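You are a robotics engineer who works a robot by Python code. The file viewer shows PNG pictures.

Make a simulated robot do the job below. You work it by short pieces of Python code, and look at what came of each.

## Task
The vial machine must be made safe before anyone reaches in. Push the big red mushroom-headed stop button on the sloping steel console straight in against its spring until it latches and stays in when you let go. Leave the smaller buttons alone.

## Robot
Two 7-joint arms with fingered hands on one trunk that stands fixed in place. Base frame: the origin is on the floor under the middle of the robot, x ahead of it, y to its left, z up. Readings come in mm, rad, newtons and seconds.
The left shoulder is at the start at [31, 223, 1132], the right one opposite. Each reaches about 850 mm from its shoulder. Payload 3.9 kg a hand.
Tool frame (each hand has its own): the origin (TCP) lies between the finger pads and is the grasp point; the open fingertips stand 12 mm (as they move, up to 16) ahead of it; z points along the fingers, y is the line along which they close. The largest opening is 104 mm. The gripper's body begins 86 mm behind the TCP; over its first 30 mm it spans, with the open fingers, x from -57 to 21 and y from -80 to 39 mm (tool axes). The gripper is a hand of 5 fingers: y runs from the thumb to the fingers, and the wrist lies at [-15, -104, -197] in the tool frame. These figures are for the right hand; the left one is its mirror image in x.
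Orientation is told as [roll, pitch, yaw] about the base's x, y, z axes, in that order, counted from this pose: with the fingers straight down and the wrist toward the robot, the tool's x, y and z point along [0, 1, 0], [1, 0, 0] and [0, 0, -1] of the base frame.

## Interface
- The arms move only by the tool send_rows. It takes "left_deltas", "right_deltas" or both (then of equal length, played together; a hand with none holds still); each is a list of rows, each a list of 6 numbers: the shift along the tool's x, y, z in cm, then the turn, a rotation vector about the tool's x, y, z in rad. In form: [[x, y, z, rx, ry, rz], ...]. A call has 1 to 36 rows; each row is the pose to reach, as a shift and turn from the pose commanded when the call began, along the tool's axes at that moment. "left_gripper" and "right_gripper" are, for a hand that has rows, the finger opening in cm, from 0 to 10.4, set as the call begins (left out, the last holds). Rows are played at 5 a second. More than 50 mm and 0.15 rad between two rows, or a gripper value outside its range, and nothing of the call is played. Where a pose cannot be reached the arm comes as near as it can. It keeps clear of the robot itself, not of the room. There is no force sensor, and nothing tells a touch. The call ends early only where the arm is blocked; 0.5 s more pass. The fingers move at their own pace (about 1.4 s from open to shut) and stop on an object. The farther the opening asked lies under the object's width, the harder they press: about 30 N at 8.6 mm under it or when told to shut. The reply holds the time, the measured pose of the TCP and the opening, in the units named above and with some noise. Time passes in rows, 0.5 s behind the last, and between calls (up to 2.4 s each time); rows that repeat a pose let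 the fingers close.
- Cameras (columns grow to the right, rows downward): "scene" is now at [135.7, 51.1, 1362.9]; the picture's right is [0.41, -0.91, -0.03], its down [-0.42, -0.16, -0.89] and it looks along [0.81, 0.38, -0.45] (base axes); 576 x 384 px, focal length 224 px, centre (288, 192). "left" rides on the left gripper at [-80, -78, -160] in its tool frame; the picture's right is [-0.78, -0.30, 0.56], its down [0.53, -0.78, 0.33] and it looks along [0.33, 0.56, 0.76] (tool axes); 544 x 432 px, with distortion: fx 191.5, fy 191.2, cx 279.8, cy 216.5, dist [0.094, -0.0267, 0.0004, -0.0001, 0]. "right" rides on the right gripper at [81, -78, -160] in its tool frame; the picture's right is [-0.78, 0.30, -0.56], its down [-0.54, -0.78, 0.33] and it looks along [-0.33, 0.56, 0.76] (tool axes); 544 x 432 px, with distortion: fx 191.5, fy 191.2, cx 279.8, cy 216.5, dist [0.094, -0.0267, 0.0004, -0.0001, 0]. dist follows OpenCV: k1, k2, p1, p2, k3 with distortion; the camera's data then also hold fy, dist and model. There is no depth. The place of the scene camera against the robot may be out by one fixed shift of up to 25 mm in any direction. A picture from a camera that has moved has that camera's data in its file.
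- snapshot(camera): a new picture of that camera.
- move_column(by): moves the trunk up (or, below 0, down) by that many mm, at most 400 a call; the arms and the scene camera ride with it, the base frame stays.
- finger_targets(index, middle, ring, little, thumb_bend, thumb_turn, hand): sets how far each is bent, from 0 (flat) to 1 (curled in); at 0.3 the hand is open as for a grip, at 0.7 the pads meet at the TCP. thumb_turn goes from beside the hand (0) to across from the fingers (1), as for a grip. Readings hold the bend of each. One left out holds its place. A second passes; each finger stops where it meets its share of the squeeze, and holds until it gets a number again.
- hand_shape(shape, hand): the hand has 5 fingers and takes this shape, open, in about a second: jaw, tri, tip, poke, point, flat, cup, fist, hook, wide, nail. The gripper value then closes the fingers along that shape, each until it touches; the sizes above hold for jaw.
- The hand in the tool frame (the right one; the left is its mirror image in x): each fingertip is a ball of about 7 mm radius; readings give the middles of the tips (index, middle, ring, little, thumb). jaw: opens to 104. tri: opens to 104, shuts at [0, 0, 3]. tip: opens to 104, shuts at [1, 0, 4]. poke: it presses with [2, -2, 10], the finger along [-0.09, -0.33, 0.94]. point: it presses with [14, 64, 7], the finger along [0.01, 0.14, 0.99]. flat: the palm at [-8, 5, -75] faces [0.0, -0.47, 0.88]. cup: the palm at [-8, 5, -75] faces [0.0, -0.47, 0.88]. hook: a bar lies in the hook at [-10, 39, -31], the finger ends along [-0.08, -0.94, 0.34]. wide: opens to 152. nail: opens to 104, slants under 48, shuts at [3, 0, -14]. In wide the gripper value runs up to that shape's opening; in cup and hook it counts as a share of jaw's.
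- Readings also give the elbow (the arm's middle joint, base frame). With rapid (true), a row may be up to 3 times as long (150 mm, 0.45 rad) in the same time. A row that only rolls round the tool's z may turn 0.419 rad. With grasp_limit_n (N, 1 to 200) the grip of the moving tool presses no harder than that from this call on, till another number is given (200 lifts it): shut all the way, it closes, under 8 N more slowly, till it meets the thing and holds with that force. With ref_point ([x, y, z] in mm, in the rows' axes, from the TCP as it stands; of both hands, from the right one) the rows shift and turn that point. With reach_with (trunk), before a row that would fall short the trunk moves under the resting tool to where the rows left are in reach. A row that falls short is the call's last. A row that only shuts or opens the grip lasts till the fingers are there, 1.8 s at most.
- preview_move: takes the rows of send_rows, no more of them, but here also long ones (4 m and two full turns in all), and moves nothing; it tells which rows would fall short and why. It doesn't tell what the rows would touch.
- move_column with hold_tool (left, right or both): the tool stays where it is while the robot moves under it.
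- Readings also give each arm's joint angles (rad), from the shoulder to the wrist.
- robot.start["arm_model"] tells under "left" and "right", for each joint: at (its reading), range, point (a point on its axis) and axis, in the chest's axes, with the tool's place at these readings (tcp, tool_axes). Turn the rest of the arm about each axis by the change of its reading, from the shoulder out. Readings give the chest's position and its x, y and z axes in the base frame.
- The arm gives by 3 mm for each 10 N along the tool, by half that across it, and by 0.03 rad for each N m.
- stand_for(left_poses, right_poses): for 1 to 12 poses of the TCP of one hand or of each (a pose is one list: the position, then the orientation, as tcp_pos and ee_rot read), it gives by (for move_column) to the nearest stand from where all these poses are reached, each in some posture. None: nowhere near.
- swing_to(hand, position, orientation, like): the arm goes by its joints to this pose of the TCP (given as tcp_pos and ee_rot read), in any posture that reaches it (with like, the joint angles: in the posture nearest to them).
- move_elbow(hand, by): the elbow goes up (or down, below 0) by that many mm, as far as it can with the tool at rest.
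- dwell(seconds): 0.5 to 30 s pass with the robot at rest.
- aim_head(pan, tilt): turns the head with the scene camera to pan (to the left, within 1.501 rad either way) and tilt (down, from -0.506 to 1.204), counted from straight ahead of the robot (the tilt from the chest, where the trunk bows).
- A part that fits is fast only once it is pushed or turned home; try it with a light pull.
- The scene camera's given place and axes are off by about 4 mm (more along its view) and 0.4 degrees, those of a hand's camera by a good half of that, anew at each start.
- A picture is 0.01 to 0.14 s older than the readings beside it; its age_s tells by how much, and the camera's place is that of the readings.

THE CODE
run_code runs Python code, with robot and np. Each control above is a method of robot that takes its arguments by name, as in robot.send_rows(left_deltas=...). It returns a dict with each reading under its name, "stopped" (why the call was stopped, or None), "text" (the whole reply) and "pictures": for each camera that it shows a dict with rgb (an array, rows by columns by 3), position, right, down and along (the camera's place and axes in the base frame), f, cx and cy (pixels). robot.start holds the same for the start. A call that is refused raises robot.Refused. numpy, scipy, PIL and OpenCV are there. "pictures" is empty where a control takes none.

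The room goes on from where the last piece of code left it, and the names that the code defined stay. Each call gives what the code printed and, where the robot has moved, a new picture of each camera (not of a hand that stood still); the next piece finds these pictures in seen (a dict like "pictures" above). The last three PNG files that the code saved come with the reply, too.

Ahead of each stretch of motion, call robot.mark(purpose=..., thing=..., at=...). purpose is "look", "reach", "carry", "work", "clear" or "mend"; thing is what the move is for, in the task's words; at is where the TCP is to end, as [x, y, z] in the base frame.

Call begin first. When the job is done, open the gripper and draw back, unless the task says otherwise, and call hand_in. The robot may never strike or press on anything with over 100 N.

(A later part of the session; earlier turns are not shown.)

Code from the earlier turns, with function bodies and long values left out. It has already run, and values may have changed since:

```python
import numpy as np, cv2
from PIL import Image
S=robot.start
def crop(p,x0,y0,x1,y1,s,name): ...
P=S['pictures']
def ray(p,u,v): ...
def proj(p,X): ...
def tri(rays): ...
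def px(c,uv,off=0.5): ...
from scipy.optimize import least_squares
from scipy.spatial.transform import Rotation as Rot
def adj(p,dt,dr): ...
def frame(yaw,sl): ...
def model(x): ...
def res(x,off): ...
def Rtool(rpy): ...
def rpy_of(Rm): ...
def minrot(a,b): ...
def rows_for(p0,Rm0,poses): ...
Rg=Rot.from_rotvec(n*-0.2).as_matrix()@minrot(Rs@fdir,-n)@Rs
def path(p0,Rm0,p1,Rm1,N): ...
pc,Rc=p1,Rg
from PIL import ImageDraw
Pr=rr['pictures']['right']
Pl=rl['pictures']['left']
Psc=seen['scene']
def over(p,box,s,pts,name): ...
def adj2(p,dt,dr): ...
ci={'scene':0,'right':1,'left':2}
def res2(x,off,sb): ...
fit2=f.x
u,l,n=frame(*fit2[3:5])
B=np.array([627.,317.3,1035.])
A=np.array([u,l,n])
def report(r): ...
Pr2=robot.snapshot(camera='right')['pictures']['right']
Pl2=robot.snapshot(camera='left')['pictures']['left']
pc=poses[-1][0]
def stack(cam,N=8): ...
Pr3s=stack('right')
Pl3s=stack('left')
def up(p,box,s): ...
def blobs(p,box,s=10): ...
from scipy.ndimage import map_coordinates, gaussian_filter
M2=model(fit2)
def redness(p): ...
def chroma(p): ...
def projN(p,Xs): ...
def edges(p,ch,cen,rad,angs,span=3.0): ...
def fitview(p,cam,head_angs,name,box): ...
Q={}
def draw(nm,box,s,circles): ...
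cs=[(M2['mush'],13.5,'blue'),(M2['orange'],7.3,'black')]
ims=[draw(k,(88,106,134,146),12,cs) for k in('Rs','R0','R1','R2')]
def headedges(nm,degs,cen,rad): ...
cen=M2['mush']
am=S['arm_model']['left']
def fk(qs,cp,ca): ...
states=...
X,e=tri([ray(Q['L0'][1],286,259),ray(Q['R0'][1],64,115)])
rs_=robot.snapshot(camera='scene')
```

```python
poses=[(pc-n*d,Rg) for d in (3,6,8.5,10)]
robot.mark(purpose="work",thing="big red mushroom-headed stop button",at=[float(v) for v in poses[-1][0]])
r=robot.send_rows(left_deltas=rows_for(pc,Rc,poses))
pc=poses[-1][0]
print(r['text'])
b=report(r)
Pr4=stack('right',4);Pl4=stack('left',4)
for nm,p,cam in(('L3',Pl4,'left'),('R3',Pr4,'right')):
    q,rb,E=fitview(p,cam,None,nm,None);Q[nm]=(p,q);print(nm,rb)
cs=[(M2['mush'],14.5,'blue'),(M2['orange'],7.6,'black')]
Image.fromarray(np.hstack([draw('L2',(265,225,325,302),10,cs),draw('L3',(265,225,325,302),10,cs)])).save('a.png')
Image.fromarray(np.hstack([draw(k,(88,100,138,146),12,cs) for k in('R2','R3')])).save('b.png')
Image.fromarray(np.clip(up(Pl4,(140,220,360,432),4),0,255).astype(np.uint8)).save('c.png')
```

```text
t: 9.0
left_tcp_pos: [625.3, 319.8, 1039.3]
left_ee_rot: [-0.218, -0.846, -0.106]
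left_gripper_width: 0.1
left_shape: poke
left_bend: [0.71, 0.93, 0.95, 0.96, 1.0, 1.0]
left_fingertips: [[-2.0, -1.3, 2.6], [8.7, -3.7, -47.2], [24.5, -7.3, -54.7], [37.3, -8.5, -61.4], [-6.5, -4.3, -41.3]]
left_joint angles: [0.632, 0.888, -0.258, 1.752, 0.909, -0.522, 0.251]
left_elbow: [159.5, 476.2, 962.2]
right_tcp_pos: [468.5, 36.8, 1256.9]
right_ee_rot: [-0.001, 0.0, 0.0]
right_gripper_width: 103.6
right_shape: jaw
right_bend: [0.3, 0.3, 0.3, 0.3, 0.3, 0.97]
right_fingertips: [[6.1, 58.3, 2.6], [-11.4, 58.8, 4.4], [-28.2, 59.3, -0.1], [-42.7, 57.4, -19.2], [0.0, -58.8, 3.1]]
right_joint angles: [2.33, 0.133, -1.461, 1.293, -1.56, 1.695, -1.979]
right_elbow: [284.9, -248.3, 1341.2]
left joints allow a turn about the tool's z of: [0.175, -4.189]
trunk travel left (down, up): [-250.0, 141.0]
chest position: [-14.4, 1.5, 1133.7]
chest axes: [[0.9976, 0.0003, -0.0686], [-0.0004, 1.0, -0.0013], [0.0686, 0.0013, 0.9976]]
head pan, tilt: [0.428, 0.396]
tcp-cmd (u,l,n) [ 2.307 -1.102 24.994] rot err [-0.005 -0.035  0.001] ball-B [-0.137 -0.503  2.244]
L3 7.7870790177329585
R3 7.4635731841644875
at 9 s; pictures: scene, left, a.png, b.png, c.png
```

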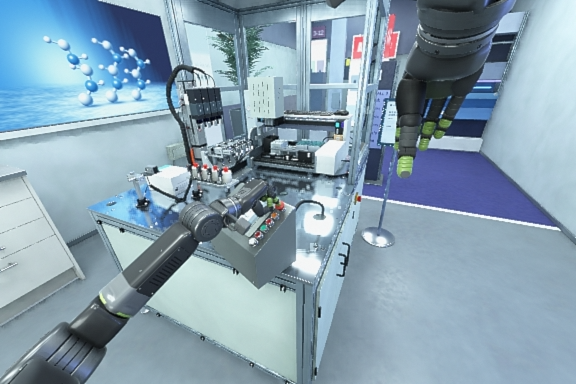

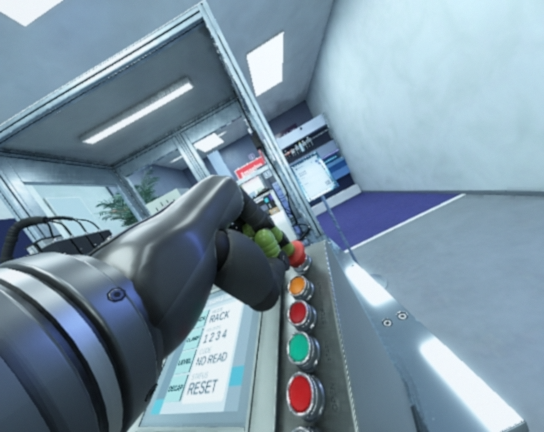

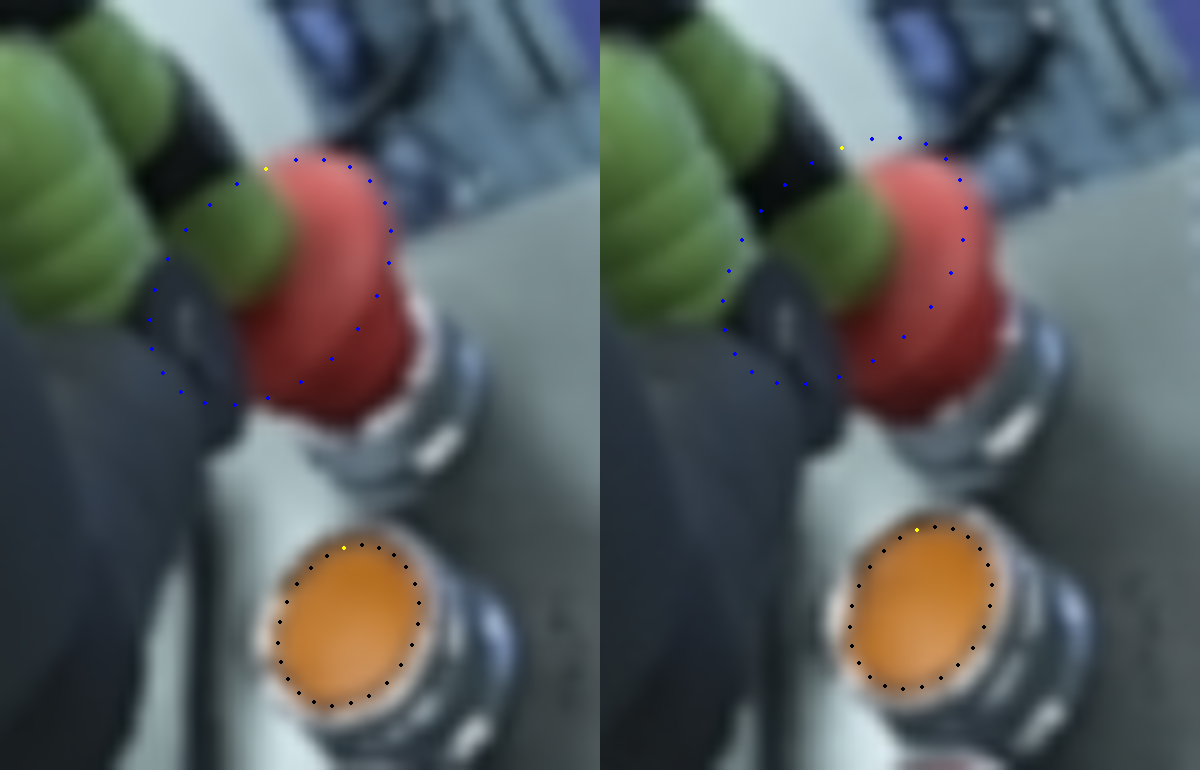

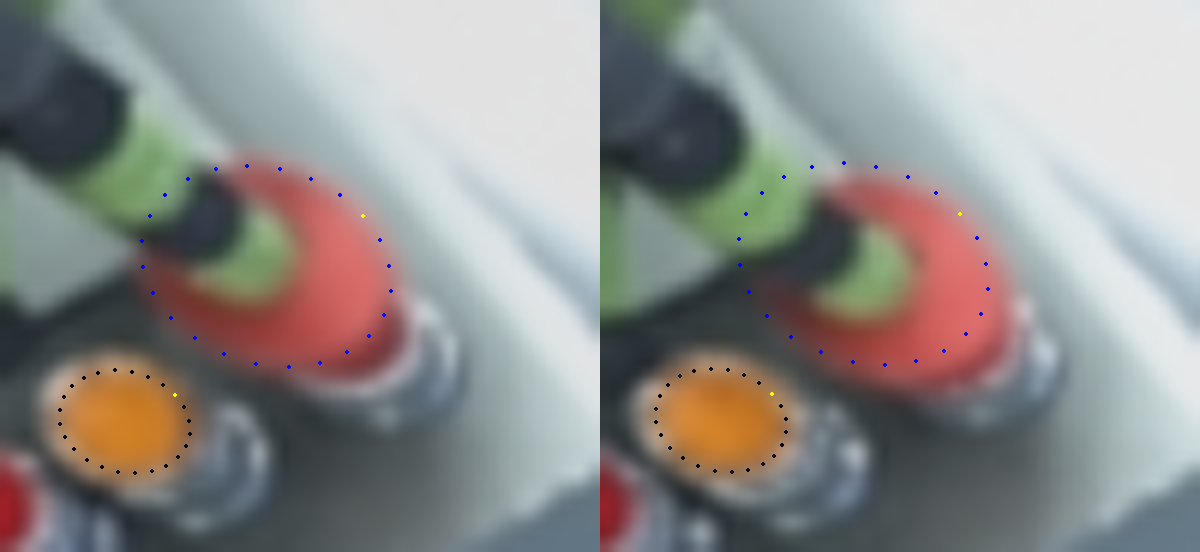

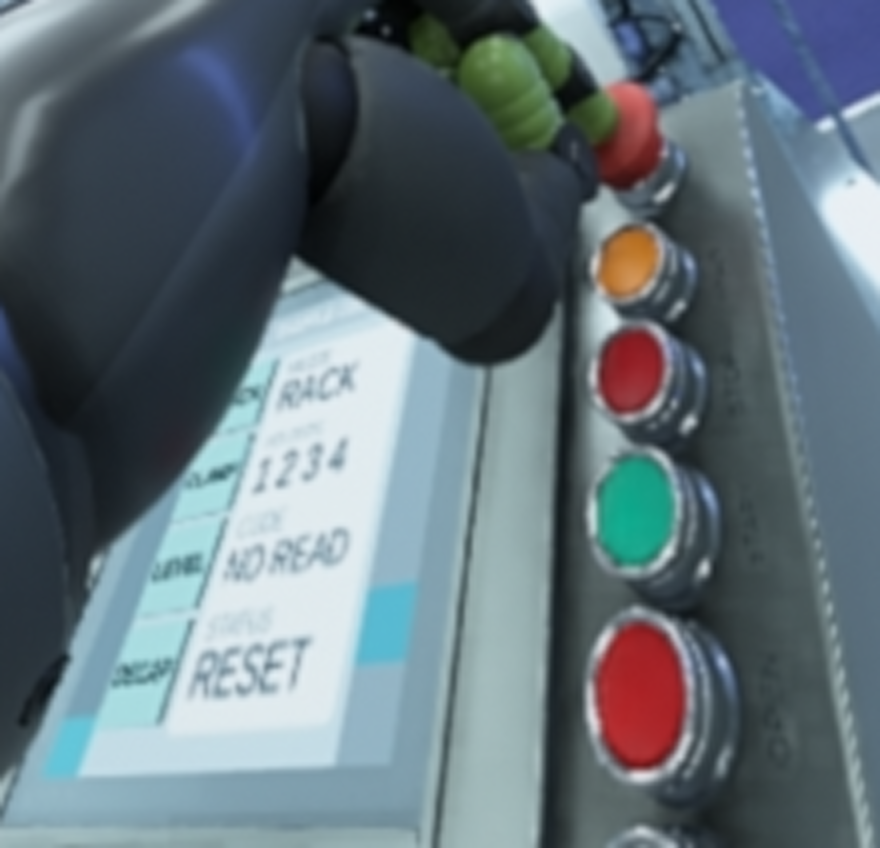

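```python
poses=[(pc-n*d,Rg) for d in (2.5,4.5,6)]
robot.mark(purpose="work",thing="big red mushroom-headed stop button",at=[float(v) for v in poses[-1][0]])
r=robot.send_rows(left_deltas=rows_for(pc,Rc,poses))
pc=poses[-1][0]
print(r['text'])
b=report(r)
Pr5=stack('right',4);Pl5=stack('left',4)
for nm,p,cam in(('L4',Pl5,'left'),('R4',Pr5,'right')):
    q,rb,E=fitview(p,cam,None,nm,None);Q[nm]=(p,q);print(nm,rb)
cs=[(M2['mush'],15,'blue'),(M2['mush']-5*n,15,'lime'),(M2['orange'],7.6,'black')]
Image.fromarray(np.hstack([draw('L3',(265,225,325,302),10,cs),draw('L4',(265,225,325,302),10,cs)])).save('a.png')
Image.fromarray(np.hstack([draw(k,(88,100,138,146),12,cs) for k in('R3','R4')])).save('b.png')
Image.fromarray(np.clip(up(Pl5,(140,220,360,432),4),0,255).astype(np.uint8)).save('c.png')
```

```text
t: 10.2
left_tcp_pos: [625.7, 319.8, 1039.0]
left_ee_rot: [-0.219, -0.855, -0.104]
left_gripper_width: 0.1
left_shape: poke
left_bend: [0.71, 0.93, 0.95, 0.96, 1.0, 1.0]
left_fingertips: [[-2.0, -1.3, 2.6], [8.7, -3.7, -47.2], [24.5, -7.3, -54.7], [37.3, -8.5, -61.4], [-6.5, -4.3, -41.3]]
left_joint angles: [0.634, 0.883, -0.264, 1.742, 0.913, -0.51, 0.243]
left_elbow: [159.2, 473.6, 961.7]
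right_tcp_pos: [467.1, 37.6, 1256.5]
right_ee_rot: [-0.001, 0.0, 0.0]
right_gripper_width: 103.6
right_shape: jaw
right_bend: [0.3, 0.3, 0.3, 0.3, 0.3, 0.97]
right_fingertips: [[6.1, 58.3, 2.6], [-11.4, 58.8, 4.4], [-28.2, 59.3, -0.1], [-42.7, 57.4, -19.2], [0.0, -58.8, 3.1]]
right_joint angles: [2.327, 0.133, -1.463, 1.288, -1.562, 1.693, -1.983]
right_elbow: [282.5, -246.6, 1339.0]
left joints allow a turn about the tool's z of: [0.175, -4.189]
trunk travel left (down, up): [-250.0, 141.0]
chest position: [-17.6, 1.6, 1132.4]
chest axes: [[0.9978, 0.0004, -0.0664], [-0.0004, 1.0, -0.0012], [0.0664, 0.0013, 0.9978]]
head pan, tilt: [0.428, 0.396]
tcp-cmd (u,l,n) [ 2.503 -0.965 30.555] rot err [-0.006 -0.043  0.002] ball-B [ 0.084 -0.36   1.802]
L4 7.769188589476778
R4 7.48159391814099
at 10 s; pictures: scene, a.png, b.png, c.png
```

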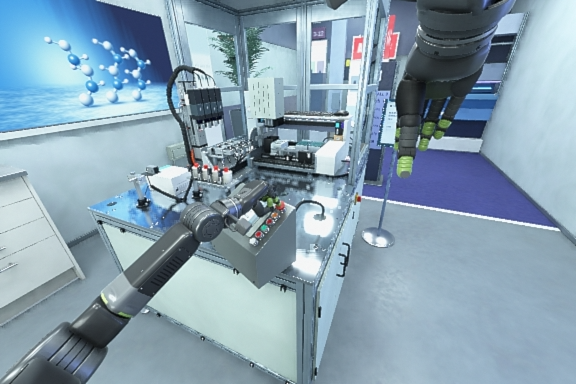

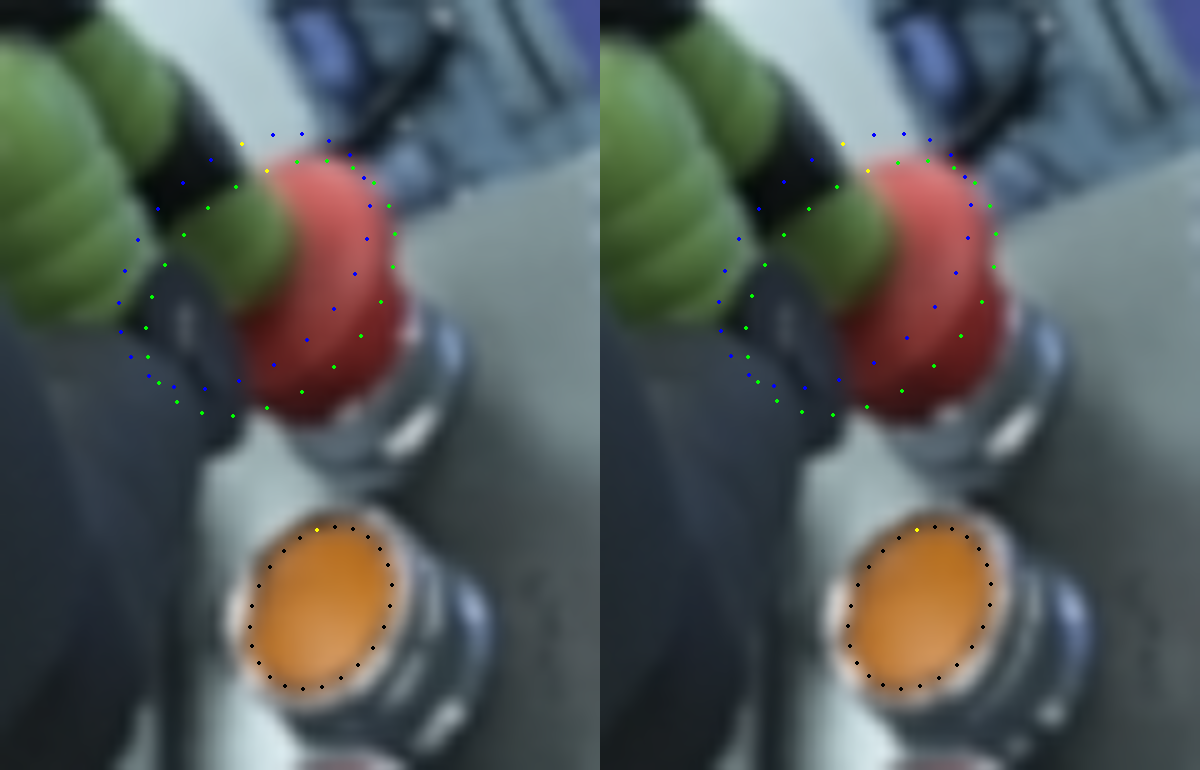

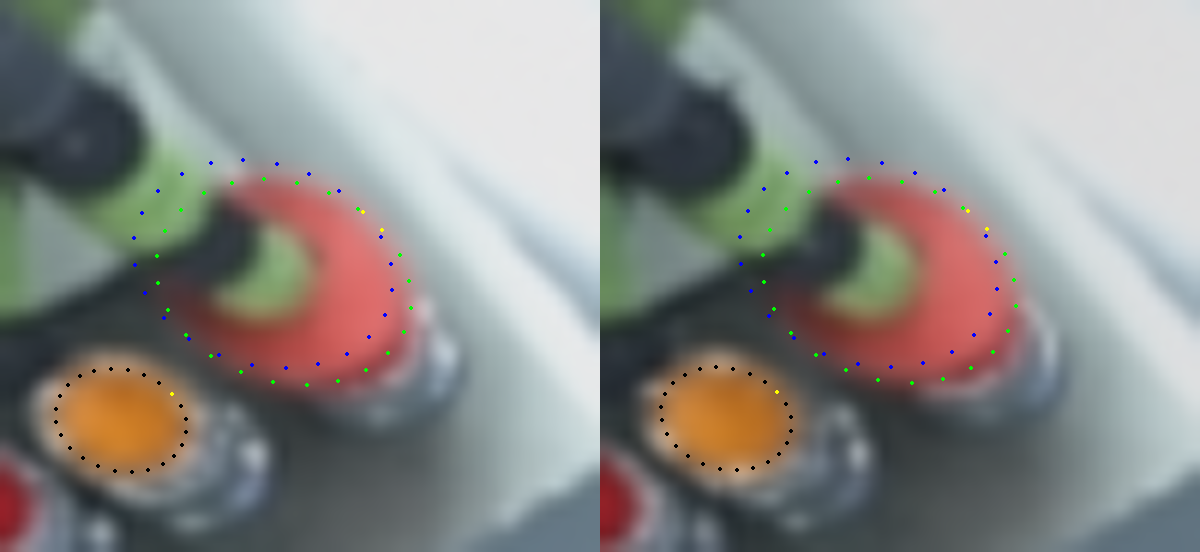

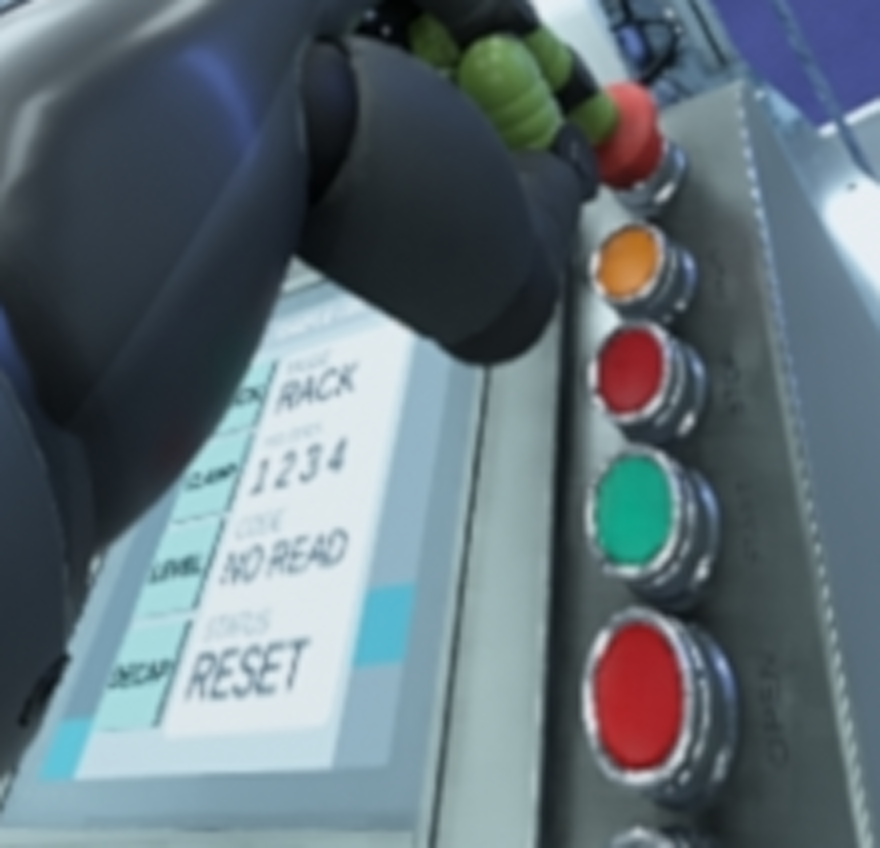

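```python
poses=[(pc+n*d,Rg) for d in (8,20,34,52,72,88,96)]
robot.mark(purpose="clear",thing="big red mushroom-headed stop button",at=[float(v) for v in poses[-1][0]])
r=robot.send_rows(left_deltas=rows_for(pc,Rc,poses))
pc=poses[-1][0]
print(r['text'])
b=report(r)
Pr6=stack('right',4);Pl6=stack('left',4)
for nm,p,cam in(('L5',Pl6,'left'),('R5',Pr6,'right')):
    q,rb,E=fitview(p,cam,None,nm,None);Q[nm]=(p,q);print(nm,rb)
Image.fromarray(np.hstack([draw('L0',(285,250,345,327),10,cs),draw('L5',(290,255,350,332),10,cs)])).save('a.png')
Image.fromarray(np.hstack([draw(k,(88,100,138,146),12,cs) for k in('R0','R5')])).save('b.png')
Image.fromarray(np.clip(up(Pl6,(160,220,380,432),4),0,255).astype(np.uint8)).save('c.png')
```

```text
t: 12.7
left_tcp_pos: [594.4, 330.2, 1096.1]
left_ee_rot: [-0.214, -0.809, -0.109]
left_gripper_width: 0.1
left_shape: poke
left_bend: [0.71, 0.93, 0.95, 0.96, 1.0, 1.0]
left_fingertips: [[-2.4, -0.3, 2.8], [8.7, -3.7, -47.2], [24.5, -7.3, -54.7], [37.3, -8.5, -61.4], [-6.0, -3.0, -40.7]]
left_joint angles: [0.679, 1.005, -0.188, 1.876, 0.983, -0.691, 0.344]
left_elbow: [150.1, 497.0, 996.3]
right_tcp_pos: [472.7, 37.7, 1256.3]
right_ee_rot: [-0.001, 0.004, 0.0]
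right_gripper_width: 103.6
right_shape: jaw
right_bend: [0.3, 0.3, 0.3, 0.3, 0.3, 0.97]
right_fingertips: [[6.1, 58.3, 2.6], [-11.4, 58.8, 4.4], [-28.2, 59.3, -0.1], [-42.7, 57.4, -19.2], [0.0, -58.8, 3.1]]
right_joint angles: [2.335, 0.136, -1.457, 1.302, -1.559, 1.698, -1.972]
right_elbow: [279.3, -247.5, 1339.7]
left joints allow a turn about the tool's z of: [3.142, -2.618]
trunk travel left (down, up): [-250.0, 141.0]
chest position: [-6.3, 2.1, 1133.0]
chest axes: [[0.9972, -0.0001, -0.0753], [0.0, 1.0, -0.0019], [0.0753, 0.0019, 0.9972]]
head pan, tilt: [0.428, 0.396]
tcp-cmd (u,l,n) [-0.555 -1.942  0.418] rot err [0.002 0.002 0.001] ball-B [-2.038 -1.594 67.864]
L5 7.794784314494318
R5 7.597923848942532
at 13 s; pictures: scene, right, left, a.png, b.png, c.png
```

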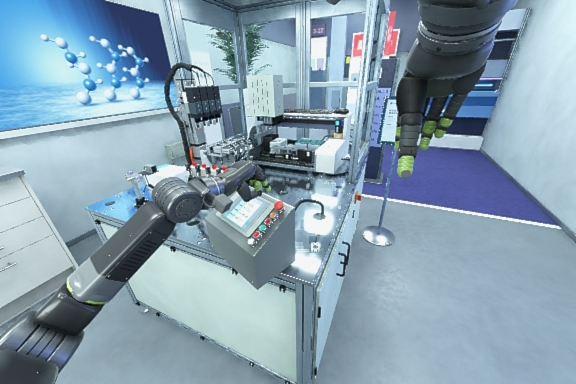

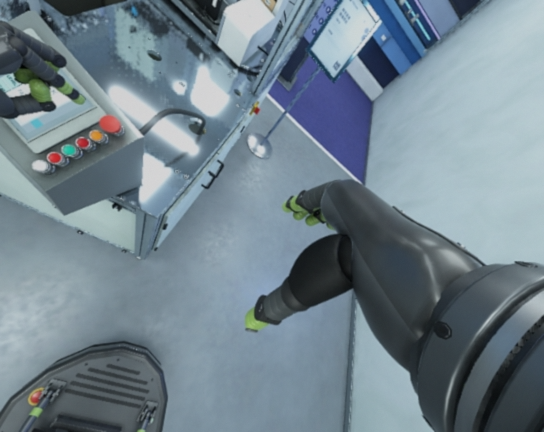

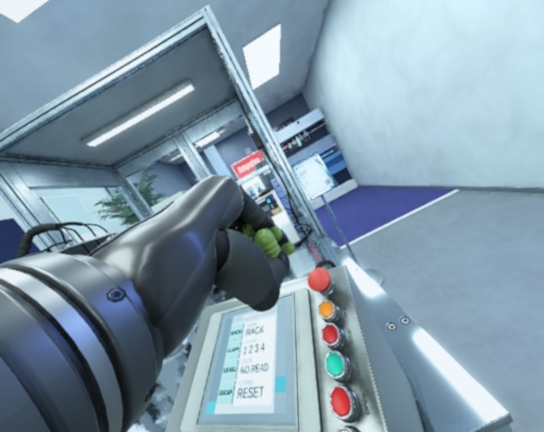

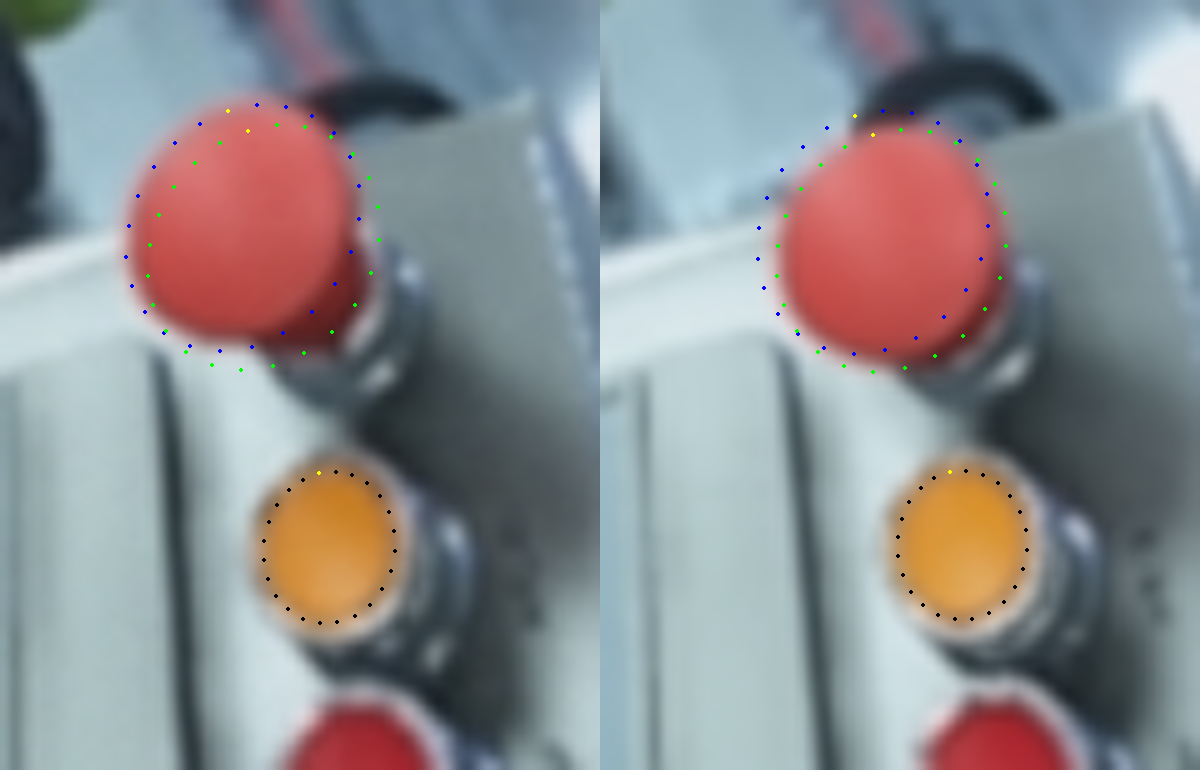

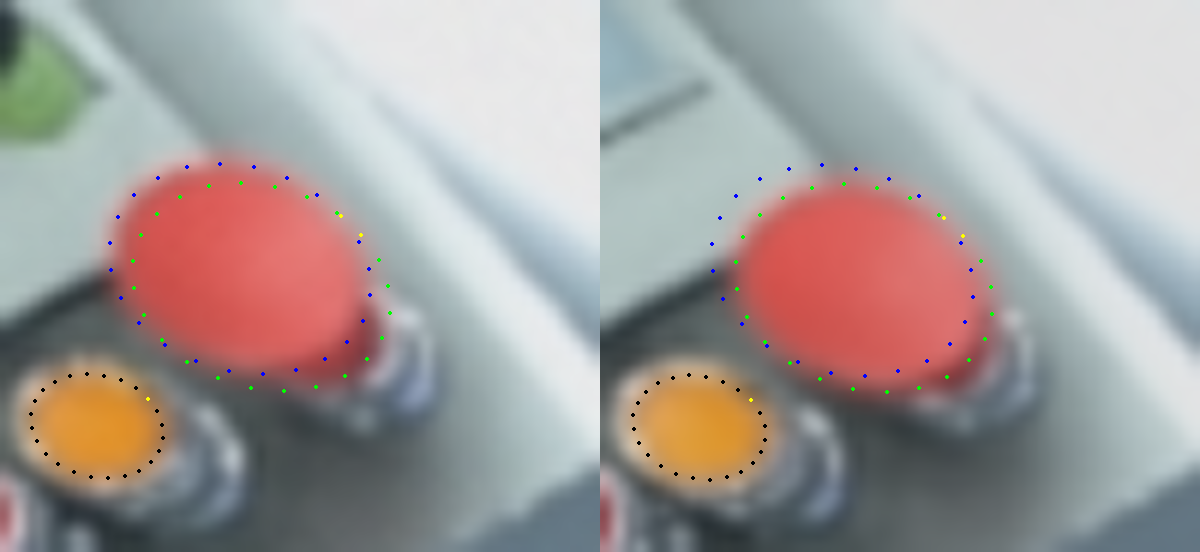

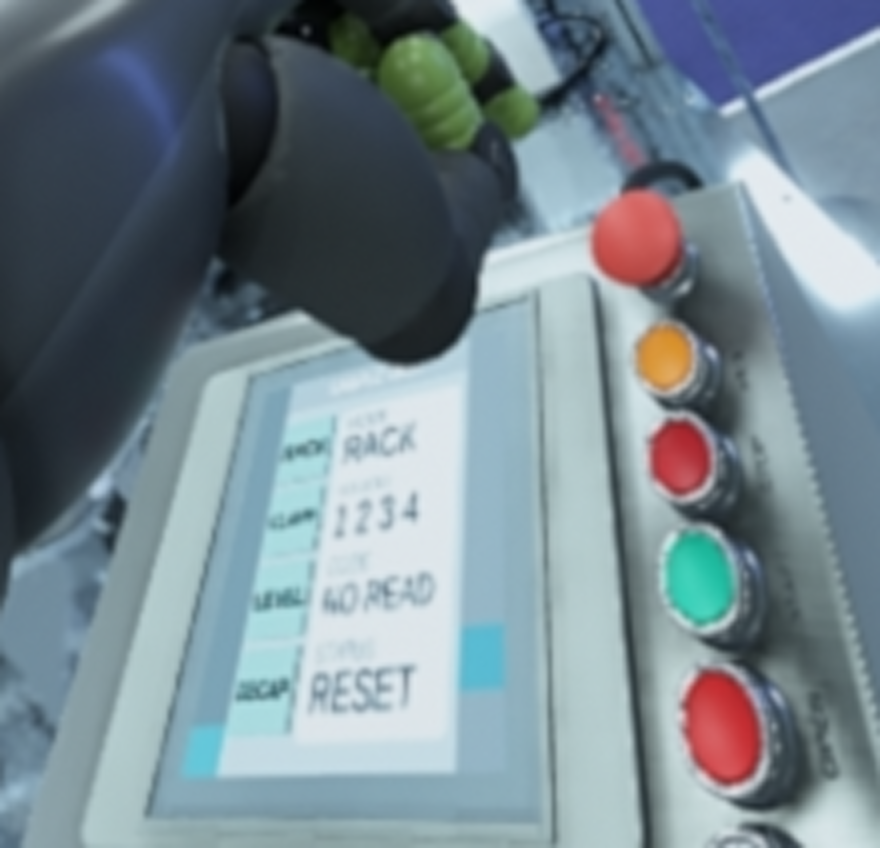

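```python
p2=pc+np.array([-110,35,75.])
robot.mark(purpose="clear",thing="big red mushroom-headed stop button",at=[float(v) for v in p2])
r=robot.send_rows(left_deltas=rows_for(pc,Rc,path(pc,Rc,p2,Rc,6)),left_gripper=10.4)
pc=p2
print(r['text'])
Pr7=stack('right',4)
q,rb,E=fitview(Pr7,'right',None,'R6',None);Q['R6']=(Pr7,q)
Image.fromarray(np.hstack([draw(k,(88,100,138,146),12,cs) for k in('Rs','R6')])).save('b.png')
Image.fromarray(np.clip(up(Pr7,(0,20,180,220),4),0,255).astype(np.uint8)).save('c.png')
```

```text
t: 14.3
left_tcp_pos: [484.3, 363.4, 1172.0]
left_ee_rot: [-0.215, -0.81, -0.108]
left_gripper_width: 0.1
left_shape: poke
left_bend: [0.71, 0.93, 0.95, 0.96, 1.0, 1.0]
left_fingertips: [[-2.4, -0.3, 2.8], [8.7, -3.7, -47.2], [24.5, -7.3, -54.7], [37.3, -8.5, -61.4], [-6.0, -3.0, -40.7]]
left_joint angles: [0.258, 1.223, 0.422, 2.112, 1.269, -0.824, 0.374]
left_elbow: [63.5, 535.1, 1035.3]
right_tcp_pos: [472.2, 37.6, 1256.2]
right_ee_rot: [-0.001, 0.002, 0.0]
right_gripper_width: 103.6
right_shape: jaw
right_bend: [0.3, 0.3, 0.3, 0.3, 0.3, 0.97]
right_fingertips: [[6.1, 58.3, 2.6], [-11.4, 58.8, 4.4], [-28.2, 59.3, -0.1], [-42.7, 57.4, -19.2], [0.0, -58.8, 3.1]]
right_joint angles: [2.33, 0.138, -1.459, 1.307, -1.56, 1.695, -1.97]
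right_elbow: [284.1, -248.5, 1341.1]
left joints allow a turn about the tool's z of: [3.316, -2.443]
trunk travel left (down, up): [-250.0, 141.0]
chest position: [-8.2, 2.5, 1135.4]
chest axes: [[0.9973, -0.0002, -0.073], [0.0001, 1.0, -0.0021], [0.073, 0.0021, 0.9973]]
head pan, tilt: [0.428, 0.396]
at 14 s; pictures: scene, left, b.png, c.png
```

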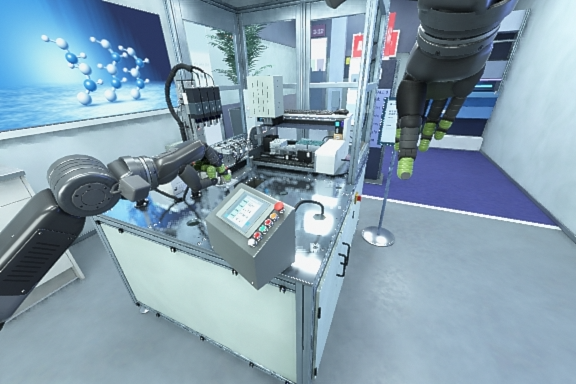

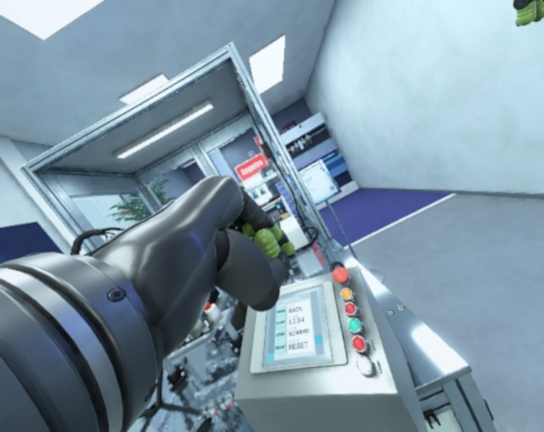

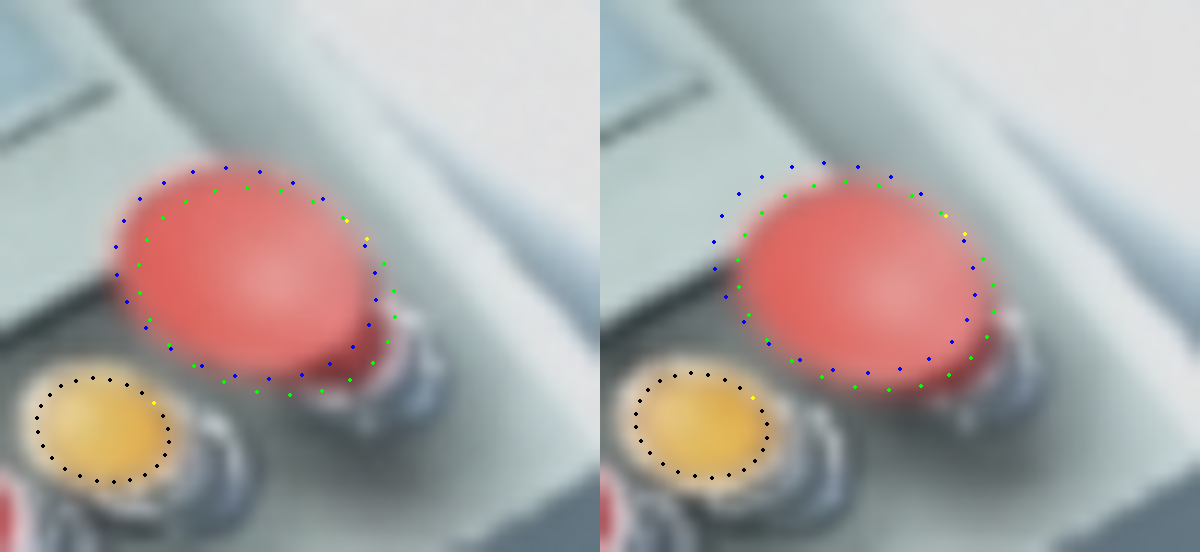

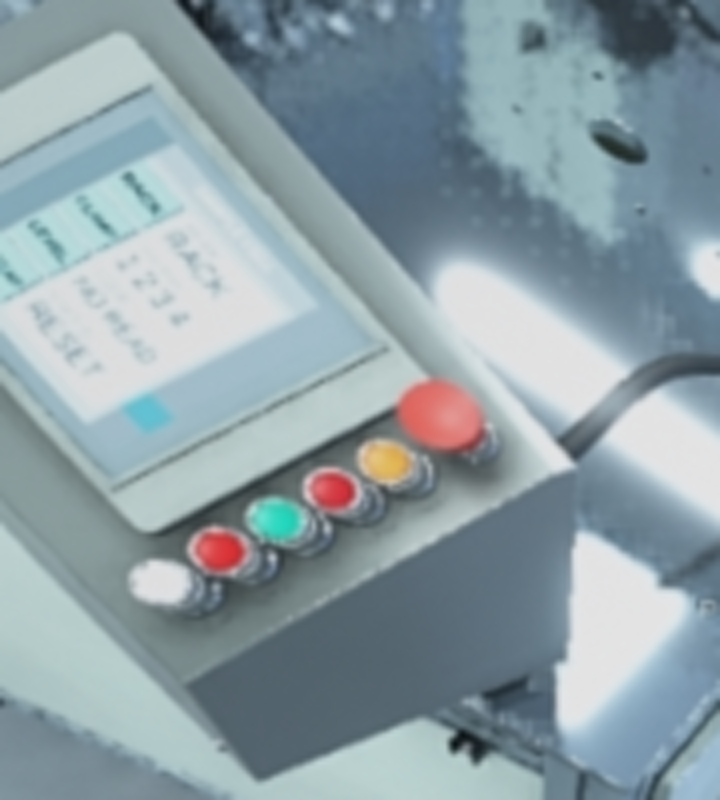

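```python
robot.mark(purpose="clear",thing="big red mushroom-headed stop button",at=[float(v) for v in pc])
r=robot.hand_shape(shape="jaw",hand="left")
print(r['text'])
Pr8=stack('right',3)
q,rb,E=fitview(Pr8,'right',None,'R7',None);Q['R7']=(Pr8,q)
Image.fromarray(np.hstack([draw(k,(88,100,138,146),12,cs) for k in('Rs','R7')])).save('b.png')
```

```text
t: 15.2
left_tcp_pos: [485.9, 364.5, 1171.0]
left_ee_rot: [-0.212, -0.809, -0.107]
left_gripper_width: 94.5
left_shape: jaw
left_bend: [0.33, 0.32, 0.34, 0.4, 0.36, 0.98]
left_fingertips: [[-4.4, 52.6, 5.0], [10.9, 56.0, 3.5], [27.9, 54.6, 1.0], [42.5, 49.1, -14.9], [-0.4, -56.1, 1.7]]
left_joint angles: [0.26, 1.225, 0.419, 2.11, 1.271, -0.824, 0.372]
left_elbow: [63.5, 535.1, 1035.3]
right_tcp_pos: [472.3, 37.8, 1256.2]
right_ee_rot: [-0.001, 0.002, 0.0]
right_gripper_width: 103.6
right_shape: jaw
right_bend: [0.3, 0.3, 0.3, 0.3, 0.3, 0.97]
right_fingertips: [[6.1, 58.3, 2.6], [-11.4, 58.8, 4.4], [-28.2, 59.3, -0.1], [-42.7, 57.4, -19.2], [0.0, -58.8, 3.1]]
right_joint angles: [2.33, 0.138, -1.459, 1.307, -1.56, 1.695, -1.97]
right_elbow: [281.9, -247.2, 1342.2]
trunk travel left (down, up): [-250.0, 141.0]
chest position: [-8.0, 2.5, 1135.4]
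chest axes: [[0.9973, -0.0001, -0.0732], [0.0, 1.0, -0.0021], [0.0732, 0.0021, 0.9973]]
head pan, tilt: [0.428, 0.396]
at 15 s; pictures: scene, left, b.png
```

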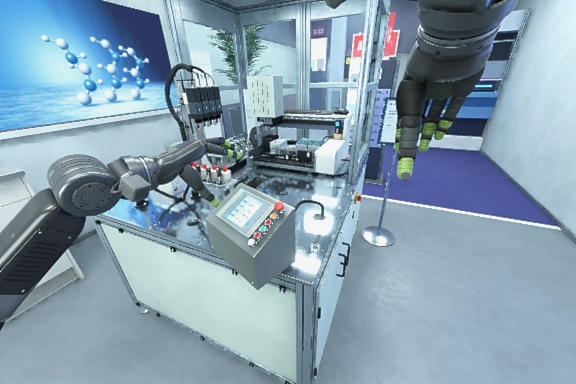

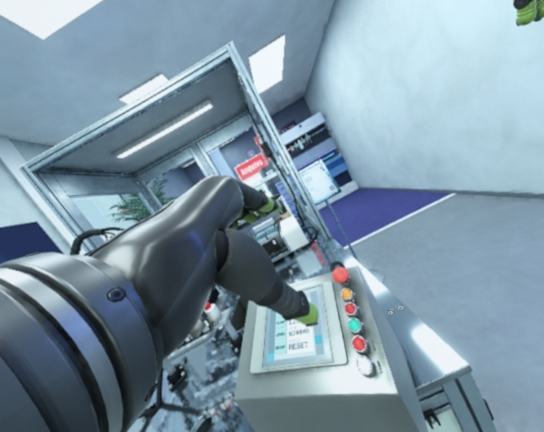

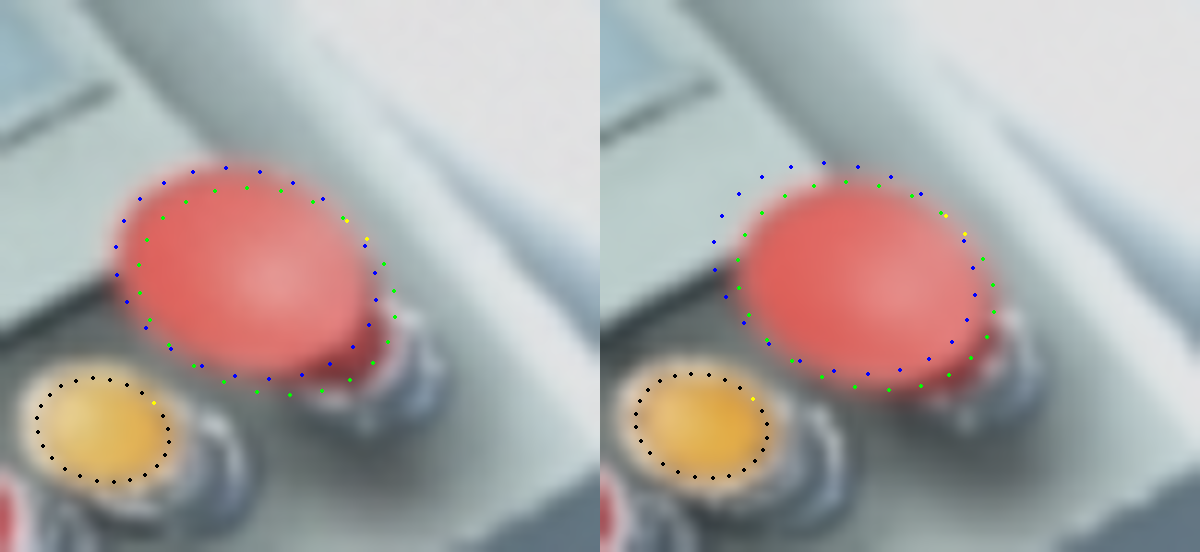

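Request:
hand_in()

```text
Handed in.
```

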